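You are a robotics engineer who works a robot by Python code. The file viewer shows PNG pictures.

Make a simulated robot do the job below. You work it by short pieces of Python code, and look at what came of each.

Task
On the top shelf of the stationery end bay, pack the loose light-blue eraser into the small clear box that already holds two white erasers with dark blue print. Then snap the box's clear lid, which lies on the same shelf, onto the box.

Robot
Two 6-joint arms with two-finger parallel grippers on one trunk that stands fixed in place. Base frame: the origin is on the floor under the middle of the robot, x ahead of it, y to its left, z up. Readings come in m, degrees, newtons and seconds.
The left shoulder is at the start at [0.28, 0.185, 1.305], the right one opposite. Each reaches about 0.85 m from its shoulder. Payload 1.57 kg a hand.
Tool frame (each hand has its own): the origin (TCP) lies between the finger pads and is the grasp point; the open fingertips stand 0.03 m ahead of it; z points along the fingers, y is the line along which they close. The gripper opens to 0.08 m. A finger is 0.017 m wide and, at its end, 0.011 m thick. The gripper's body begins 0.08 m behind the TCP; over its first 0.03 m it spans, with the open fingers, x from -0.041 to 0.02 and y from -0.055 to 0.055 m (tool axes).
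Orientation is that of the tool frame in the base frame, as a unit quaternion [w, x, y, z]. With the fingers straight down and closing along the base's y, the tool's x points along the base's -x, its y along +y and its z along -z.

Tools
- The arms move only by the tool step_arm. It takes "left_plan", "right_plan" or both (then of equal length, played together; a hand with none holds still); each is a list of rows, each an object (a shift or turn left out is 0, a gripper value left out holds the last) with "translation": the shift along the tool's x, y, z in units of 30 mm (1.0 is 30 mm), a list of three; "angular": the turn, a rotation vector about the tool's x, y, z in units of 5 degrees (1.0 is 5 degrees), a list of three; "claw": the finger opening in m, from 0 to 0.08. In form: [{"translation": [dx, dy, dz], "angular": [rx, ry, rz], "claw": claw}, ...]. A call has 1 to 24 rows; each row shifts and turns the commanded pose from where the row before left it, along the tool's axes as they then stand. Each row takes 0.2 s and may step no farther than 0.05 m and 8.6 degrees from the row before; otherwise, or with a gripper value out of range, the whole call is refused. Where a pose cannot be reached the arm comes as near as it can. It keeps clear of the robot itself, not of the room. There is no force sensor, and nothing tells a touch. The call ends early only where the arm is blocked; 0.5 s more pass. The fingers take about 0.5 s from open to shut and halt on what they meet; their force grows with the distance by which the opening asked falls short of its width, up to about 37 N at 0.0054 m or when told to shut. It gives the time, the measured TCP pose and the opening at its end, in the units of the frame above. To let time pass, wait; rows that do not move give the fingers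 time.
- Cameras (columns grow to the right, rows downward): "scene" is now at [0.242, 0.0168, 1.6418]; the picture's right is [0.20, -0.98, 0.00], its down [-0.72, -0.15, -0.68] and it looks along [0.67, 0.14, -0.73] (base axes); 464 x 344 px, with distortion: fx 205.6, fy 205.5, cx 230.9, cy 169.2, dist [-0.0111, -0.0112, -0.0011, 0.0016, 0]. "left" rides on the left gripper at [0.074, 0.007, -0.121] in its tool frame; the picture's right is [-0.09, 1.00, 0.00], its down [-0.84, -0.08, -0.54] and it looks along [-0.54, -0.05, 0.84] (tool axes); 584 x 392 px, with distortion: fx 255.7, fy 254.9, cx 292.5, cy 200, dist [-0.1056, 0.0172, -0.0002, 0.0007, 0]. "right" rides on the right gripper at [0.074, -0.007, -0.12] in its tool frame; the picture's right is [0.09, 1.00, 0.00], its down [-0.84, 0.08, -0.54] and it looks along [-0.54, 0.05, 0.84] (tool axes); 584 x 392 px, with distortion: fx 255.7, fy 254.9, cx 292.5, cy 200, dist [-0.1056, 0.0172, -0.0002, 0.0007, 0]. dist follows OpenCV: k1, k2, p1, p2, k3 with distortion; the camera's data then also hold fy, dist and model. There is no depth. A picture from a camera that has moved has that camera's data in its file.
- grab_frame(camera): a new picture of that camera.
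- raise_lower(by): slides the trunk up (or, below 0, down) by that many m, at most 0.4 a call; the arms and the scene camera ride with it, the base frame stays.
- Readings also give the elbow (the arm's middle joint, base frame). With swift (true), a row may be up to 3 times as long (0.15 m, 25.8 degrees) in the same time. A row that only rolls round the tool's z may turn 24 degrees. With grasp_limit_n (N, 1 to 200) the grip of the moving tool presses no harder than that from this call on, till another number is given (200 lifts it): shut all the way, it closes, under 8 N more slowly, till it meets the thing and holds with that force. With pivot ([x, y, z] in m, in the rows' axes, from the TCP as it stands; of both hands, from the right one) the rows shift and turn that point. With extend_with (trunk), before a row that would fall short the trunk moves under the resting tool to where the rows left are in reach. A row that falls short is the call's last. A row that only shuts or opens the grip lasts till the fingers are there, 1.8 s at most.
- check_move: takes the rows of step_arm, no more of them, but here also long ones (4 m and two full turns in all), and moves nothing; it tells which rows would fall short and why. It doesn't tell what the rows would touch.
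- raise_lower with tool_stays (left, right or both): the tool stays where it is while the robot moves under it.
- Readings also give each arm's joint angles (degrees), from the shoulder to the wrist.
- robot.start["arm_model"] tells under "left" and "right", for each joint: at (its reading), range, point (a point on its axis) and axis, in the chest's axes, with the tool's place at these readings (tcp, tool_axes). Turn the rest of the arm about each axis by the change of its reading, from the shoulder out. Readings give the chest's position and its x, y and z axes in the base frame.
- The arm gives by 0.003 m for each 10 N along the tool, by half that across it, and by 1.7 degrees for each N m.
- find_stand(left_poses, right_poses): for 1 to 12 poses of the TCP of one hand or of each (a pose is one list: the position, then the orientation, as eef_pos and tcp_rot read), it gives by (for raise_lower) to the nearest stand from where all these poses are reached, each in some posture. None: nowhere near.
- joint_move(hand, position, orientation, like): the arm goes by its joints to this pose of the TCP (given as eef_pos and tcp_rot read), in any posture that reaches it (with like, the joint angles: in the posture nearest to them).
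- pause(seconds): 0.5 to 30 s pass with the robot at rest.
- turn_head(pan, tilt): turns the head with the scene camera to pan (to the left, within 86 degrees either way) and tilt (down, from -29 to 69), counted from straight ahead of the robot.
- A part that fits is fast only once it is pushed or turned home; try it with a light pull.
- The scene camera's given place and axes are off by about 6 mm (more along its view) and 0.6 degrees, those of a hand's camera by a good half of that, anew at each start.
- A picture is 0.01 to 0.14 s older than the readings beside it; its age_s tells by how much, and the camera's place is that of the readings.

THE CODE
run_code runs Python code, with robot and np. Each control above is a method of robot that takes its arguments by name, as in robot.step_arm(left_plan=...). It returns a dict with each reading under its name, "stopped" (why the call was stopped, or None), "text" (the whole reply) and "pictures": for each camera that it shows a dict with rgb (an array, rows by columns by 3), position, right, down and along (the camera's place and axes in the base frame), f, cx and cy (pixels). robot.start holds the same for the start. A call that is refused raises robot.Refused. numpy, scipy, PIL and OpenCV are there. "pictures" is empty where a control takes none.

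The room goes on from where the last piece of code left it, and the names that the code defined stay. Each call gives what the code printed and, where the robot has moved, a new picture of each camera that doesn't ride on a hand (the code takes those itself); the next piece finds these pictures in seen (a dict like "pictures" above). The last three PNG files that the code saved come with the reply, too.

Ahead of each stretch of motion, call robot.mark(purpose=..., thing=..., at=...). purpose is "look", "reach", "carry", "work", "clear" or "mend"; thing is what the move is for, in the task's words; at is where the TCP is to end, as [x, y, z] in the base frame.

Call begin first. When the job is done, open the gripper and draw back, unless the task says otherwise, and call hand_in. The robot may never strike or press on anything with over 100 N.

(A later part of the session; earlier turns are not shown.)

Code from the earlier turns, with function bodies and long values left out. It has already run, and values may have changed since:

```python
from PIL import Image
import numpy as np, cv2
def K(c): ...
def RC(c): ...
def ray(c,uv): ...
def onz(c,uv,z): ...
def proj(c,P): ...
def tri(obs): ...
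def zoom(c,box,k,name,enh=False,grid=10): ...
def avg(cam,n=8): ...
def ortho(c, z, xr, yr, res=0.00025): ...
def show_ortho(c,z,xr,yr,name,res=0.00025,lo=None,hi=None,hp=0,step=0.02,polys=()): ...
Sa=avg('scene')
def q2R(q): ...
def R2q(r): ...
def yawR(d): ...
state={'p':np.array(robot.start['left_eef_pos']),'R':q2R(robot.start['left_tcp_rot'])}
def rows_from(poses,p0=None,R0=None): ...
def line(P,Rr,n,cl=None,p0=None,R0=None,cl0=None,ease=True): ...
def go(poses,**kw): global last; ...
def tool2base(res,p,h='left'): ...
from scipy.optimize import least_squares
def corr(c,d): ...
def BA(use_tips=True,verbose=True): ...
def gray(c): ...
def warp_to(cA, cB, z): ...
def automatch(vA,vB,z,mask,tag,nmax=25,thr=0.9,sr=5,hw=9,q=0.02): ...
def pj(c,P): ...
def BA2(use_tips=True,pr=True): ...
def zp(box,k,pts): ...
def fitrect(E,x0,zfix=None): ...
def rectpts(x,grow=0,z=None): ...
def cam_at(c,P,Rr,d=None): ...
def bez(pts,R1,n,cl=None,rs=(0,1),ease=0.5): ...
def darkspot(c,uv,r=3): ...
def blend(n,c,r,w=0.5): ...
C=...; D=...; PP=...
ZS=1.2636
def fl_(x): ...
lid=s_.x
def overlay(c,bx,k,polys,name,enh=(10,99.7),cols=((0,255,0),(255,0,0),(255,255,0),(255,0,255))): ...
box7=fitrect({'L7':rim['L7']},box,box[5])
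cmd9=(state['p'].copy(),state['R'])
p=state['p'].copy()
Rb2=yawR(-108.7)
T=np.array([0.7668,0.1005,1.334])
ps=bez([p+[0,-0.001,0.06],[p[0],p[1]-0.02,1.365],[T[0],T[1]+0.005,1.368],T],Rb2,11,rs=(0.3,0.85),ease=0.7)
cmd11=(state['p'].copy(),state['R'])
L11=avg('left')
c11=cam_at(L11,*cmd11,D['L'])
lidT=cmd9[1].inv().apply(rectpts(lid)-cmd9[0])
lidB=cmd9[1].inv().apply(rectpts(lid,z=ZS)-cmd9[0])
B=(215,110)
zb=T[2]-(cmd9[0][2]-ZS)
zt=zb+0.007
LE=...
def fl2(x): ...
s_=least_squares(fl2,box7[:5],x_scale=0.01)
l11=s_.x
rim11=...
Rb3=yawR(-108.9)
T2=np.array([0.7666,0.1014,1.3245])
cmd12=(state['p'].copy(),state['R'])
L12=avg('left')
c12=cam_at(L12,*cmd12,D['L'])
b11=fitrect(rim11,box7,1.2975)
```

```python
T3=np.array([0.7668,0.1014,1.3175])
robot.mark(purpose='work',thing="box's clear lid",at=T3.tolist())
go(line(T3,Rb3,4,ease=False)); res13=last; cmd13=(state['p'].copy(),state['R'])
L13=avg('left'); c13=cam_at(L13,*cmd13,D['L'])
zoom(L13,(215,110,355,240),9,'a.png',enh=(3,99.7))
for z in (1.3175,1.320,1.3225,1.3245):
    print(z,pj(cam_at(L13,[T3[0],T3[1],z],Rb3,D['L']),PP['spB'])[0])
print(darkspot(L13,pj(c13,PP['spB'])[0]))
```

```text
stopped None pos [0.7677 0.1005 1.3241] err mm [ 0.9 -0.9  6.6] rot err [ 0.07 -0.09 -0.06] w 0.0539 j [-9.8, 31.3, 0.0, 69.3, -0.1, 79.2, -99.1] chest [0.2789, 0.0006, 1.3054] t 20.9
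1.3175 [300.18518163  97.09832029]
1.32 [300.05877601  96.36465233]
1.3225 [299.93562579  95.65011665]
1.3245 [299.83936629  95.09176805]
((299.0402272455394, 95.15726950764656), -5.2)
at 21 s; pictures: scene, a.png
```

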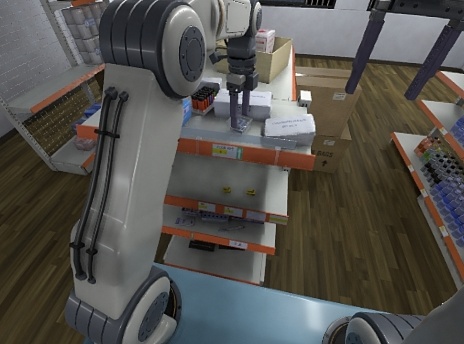

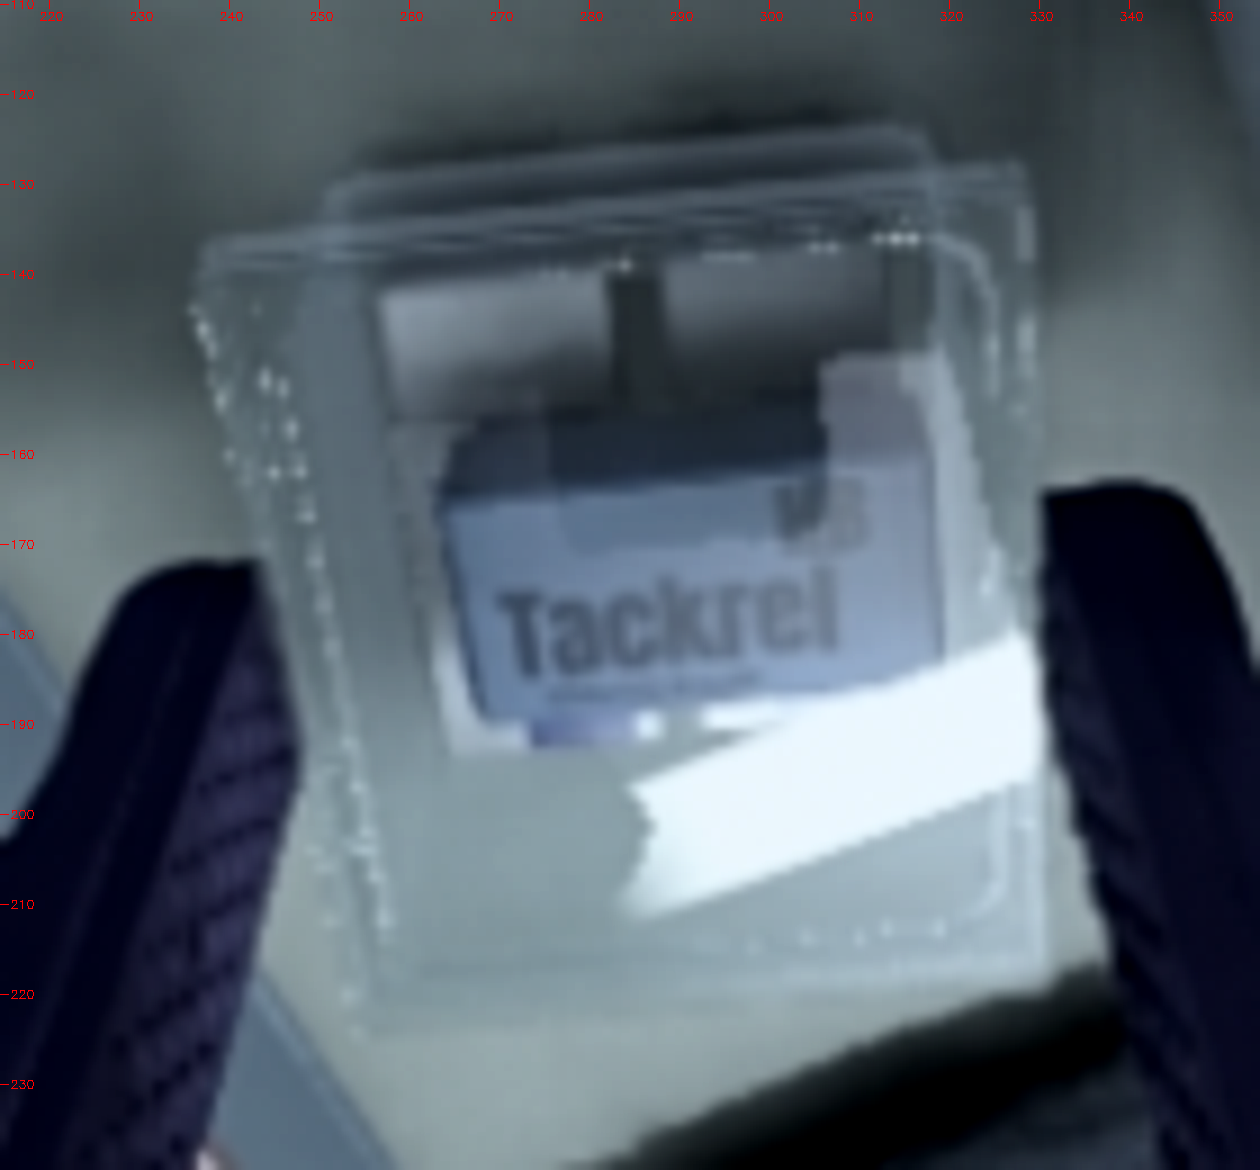

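```python
T4=np.array([0.7668,0.1014,1.3305])
robot.mark(purpose='work',thing="box's clear lid",at=T4.tolist())
go(line(T4,Rb3,4,ease=False)); res14=last; cmd14=(state['p'].copy(),state['R'])
L14=avg('left'); c14=cam_at(L14,*cmd14,D['L'])
zoom(L14,(215,110,355,240),9,'a.png',enh=(3,99.7))
print(pj(c14,PP['spB'])[0],darkspot(L14,pj(c14,PP['spB'])[0]))
```

```text
stopped None pos [0.7674 0.0998 1.3304] err mm [ 0.6 -1.6 -0.1] rot err [-0.07  0.09 -0.06] w 0.0539 j [-9.9, 31.3, 0.0, 68.0, 0.0, 80.8, -99.1] chest [0.2794, 0.0005, 1.3051] t 22.1
[299.5620213   93.48384149] ((299.0505963116884, 91.95210507512093), -5.1)
at 22 s; pictures: scene, a.png
```

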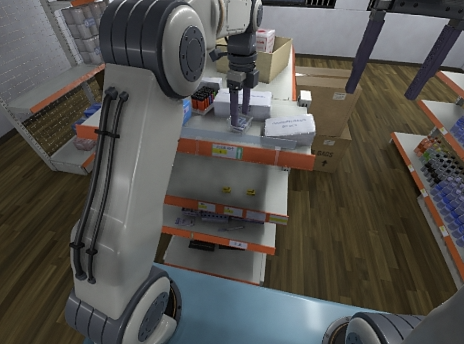

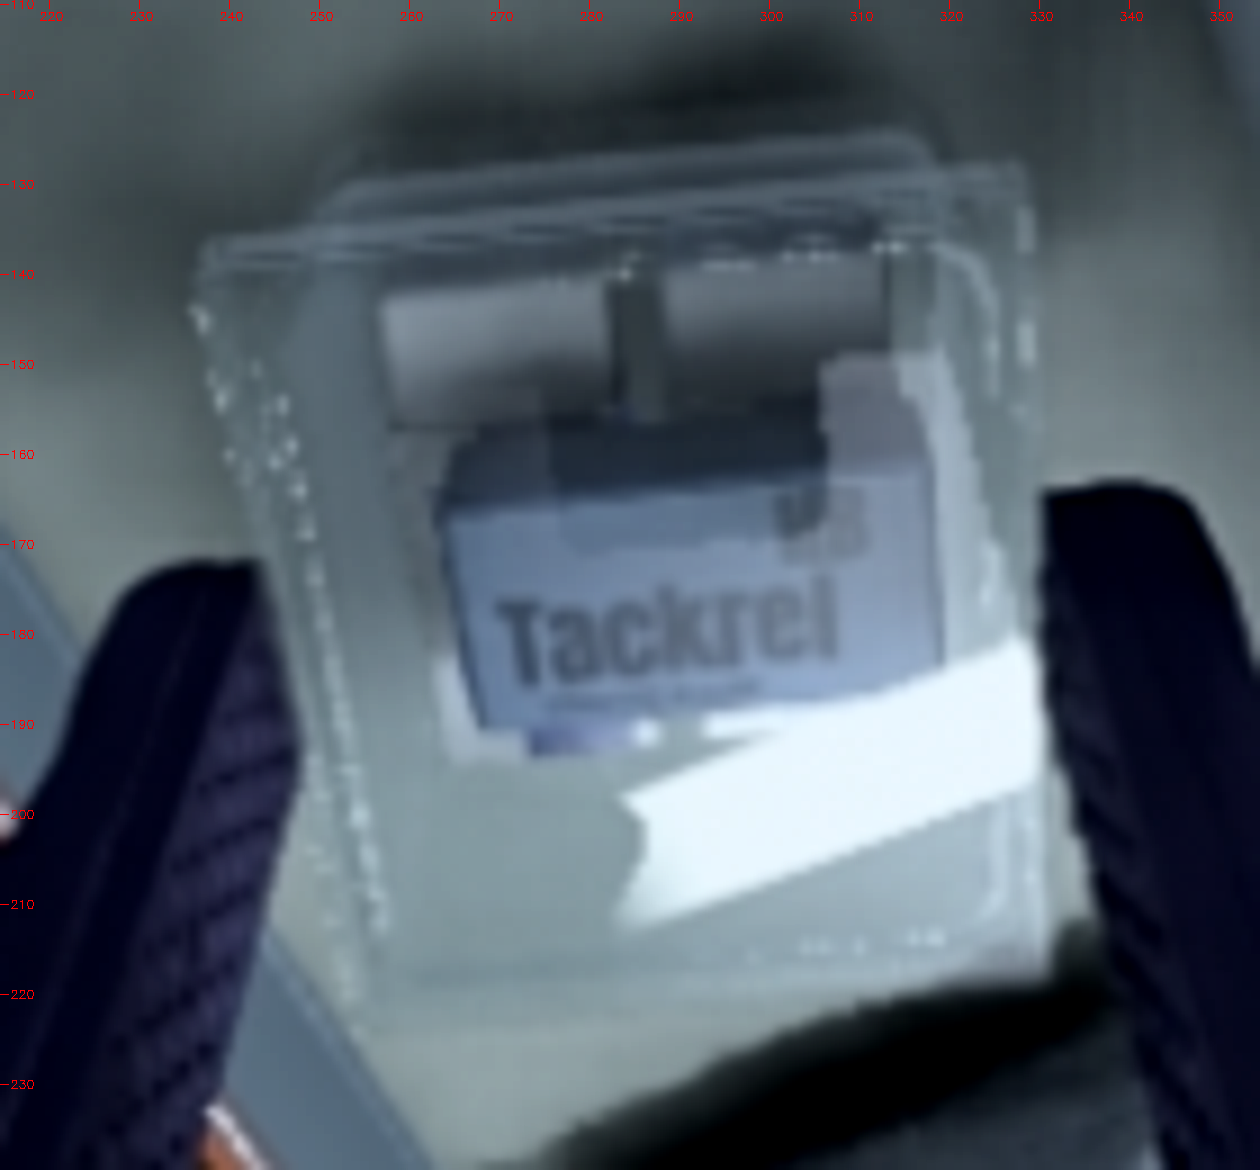

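```python
T5=np.array([0.7668,0.1014,1.3228])
robot.mark(purpose='carry',thing='small clear box',at=T5.tolist())
go(line(T5,Rb3,3,ease=False))
E_=np.array([0.735,0.12,1.40])
robot.mark(purpose='clear',thing="box's clear lid",at=E_.tolist())
go([(T5,Rb3,0.066)])
L15=avg('left',4)
ps=bez([T5+[0,0,0.04],T5+[0,0,0.07],E_],Rb3,7,ease=0.5)
go(ps); cmd16=(state['p'].copy(),state['R'])
L16=avg('left'); S16=avg('scene'); R16=avg('right'); c16=cam_at(L16,*cmd16,D['L'])
Image.fromarray(L16['rgb']).resize((1168,784),Image.LANCZOS).save('a.png')
u=pj(c16,[0.7667,0.101,1.29])[0].astype(int); print(u)
zoom(L16,(int(u[0])-55,int(u[1])-55,int(u[0])+55,int(u[1])+55),9,'b.png',enh=(2,99.8))
a=zoom(Sa,(110,75,320,165),5,'c.png',grid=20); b=zoom(S16,(110,75,320,165),5,'c.png',grid=20); Image.fromarray(np.vstack([a,b])).save('c.png')
```

```text
stopped None pos [0.7664 0.1015 1.3237] err mm [-0.4  0.1  0.9] rot err [ 0.07 -0.09 -0.06] w 0.0539 j [-9.8, 31.1, 0.0, 69.7, 0.0, 79.2, -99.2] chest [0.2792, 0.0005, 1.3053] t 23.0
stopped None pos [0.7654 0.0999 1.3221] err mm [-1.4 -1.5 -0.7] rot err [ 0.07 -0.09 -0.06] w 0.0657 j [-9.8, 31.1, 0.0, 69.8, 0.0, 79.0, -99.2] chest [0.2794, 0.0005, 1.3052] t 23.8
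stopped None pos [0.7365 0.1197 1.4002] err mm [ 1.5 -0.3  0.2] rot err [ 0.07 -0.09 -0.06] w 0.0657 j [-8.2, 24.4, 0.0, 65.4, 0.0, 90.0, -100.8] chest [0.2795, 0.0005, 1.3052] t 25.8
[328 142]
at 26 s; pictures: scene, a.png, b.png, c.png
```

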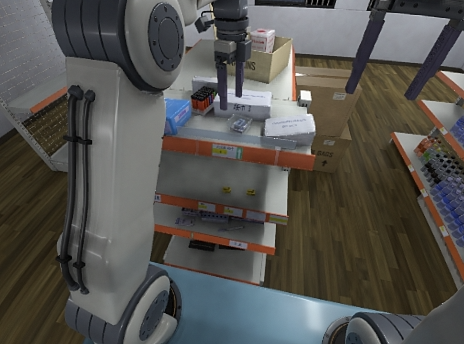

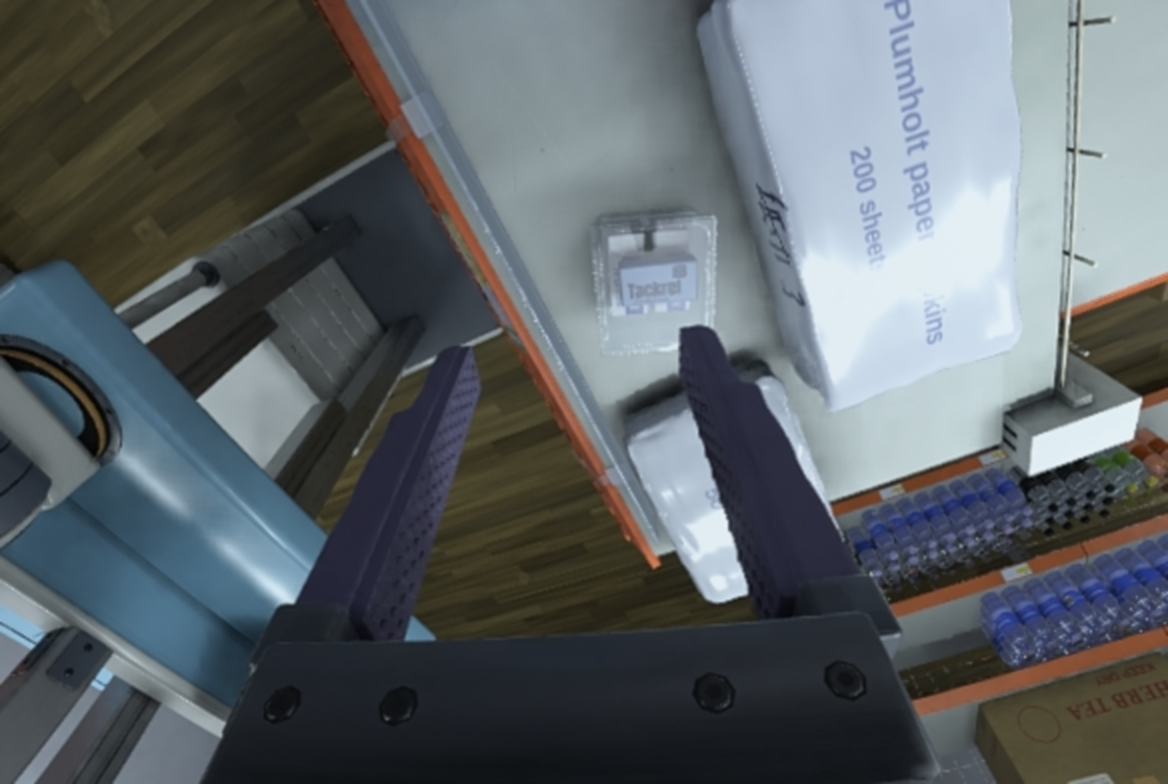

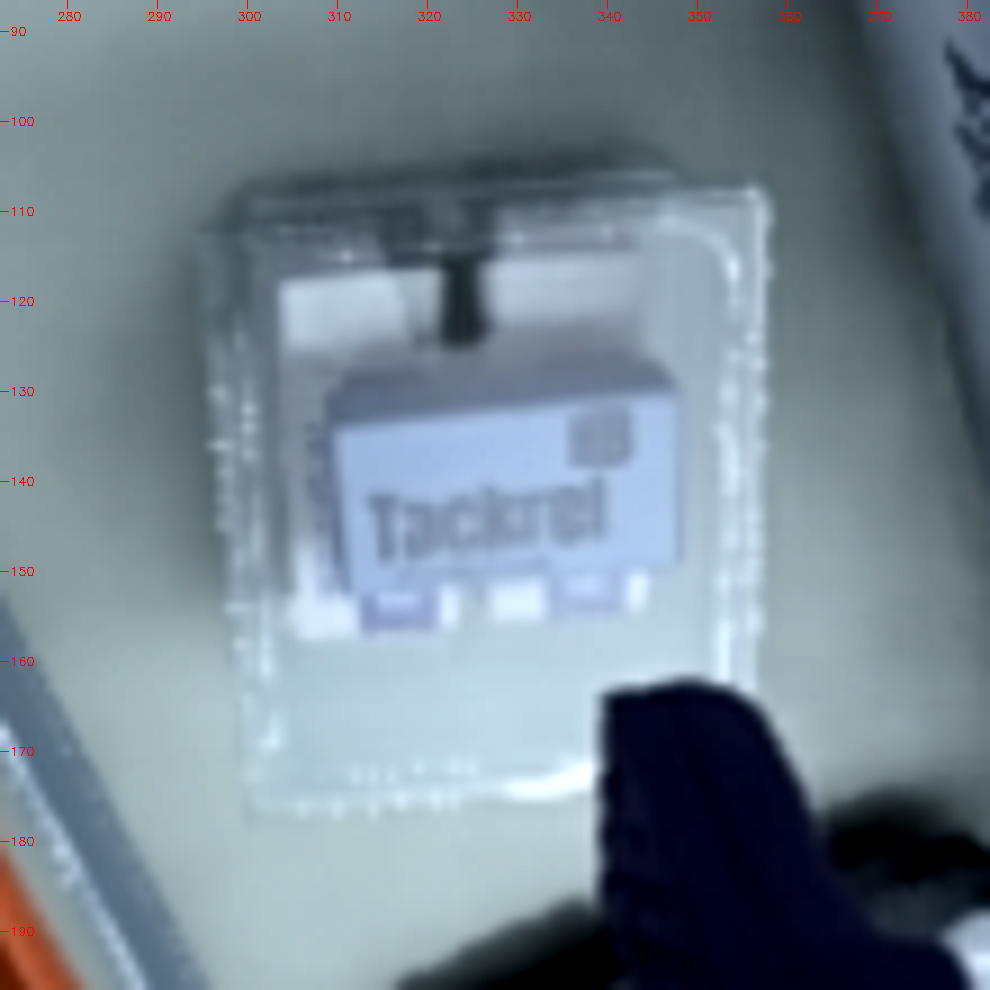

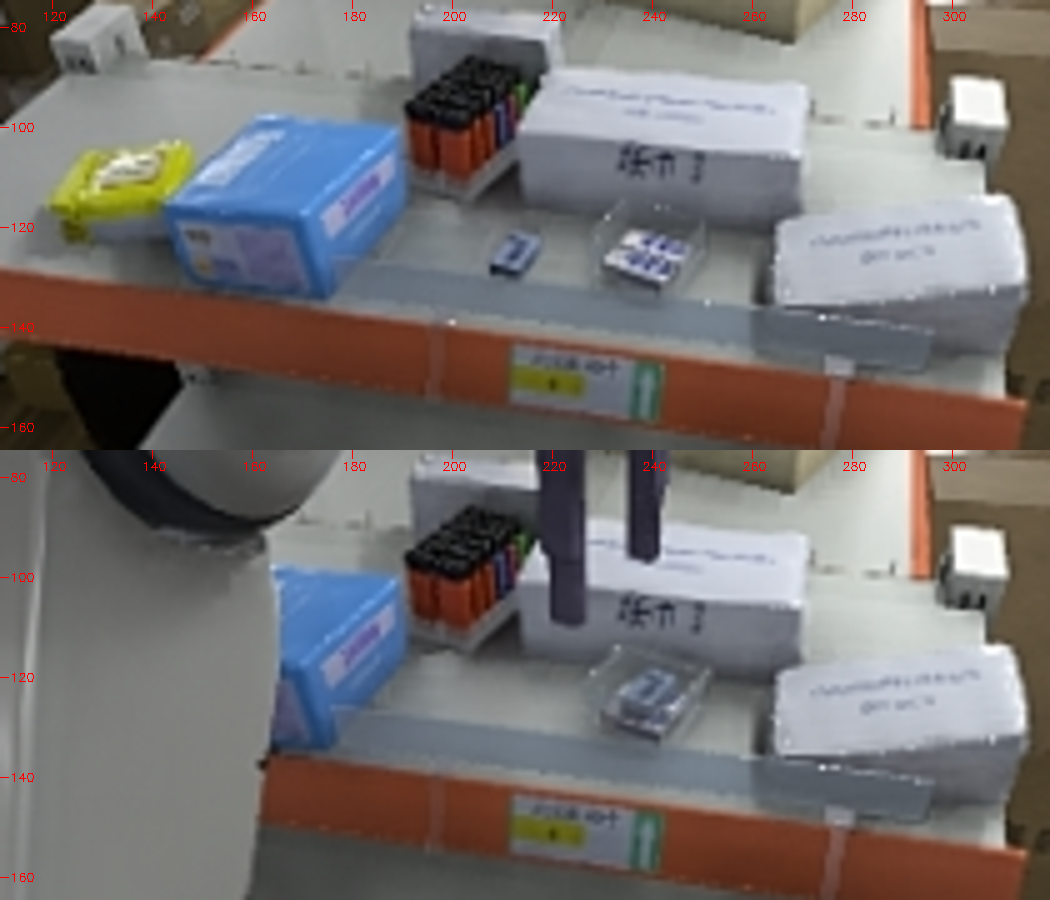

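Request:
hand_in()

```text
Handed in.
```

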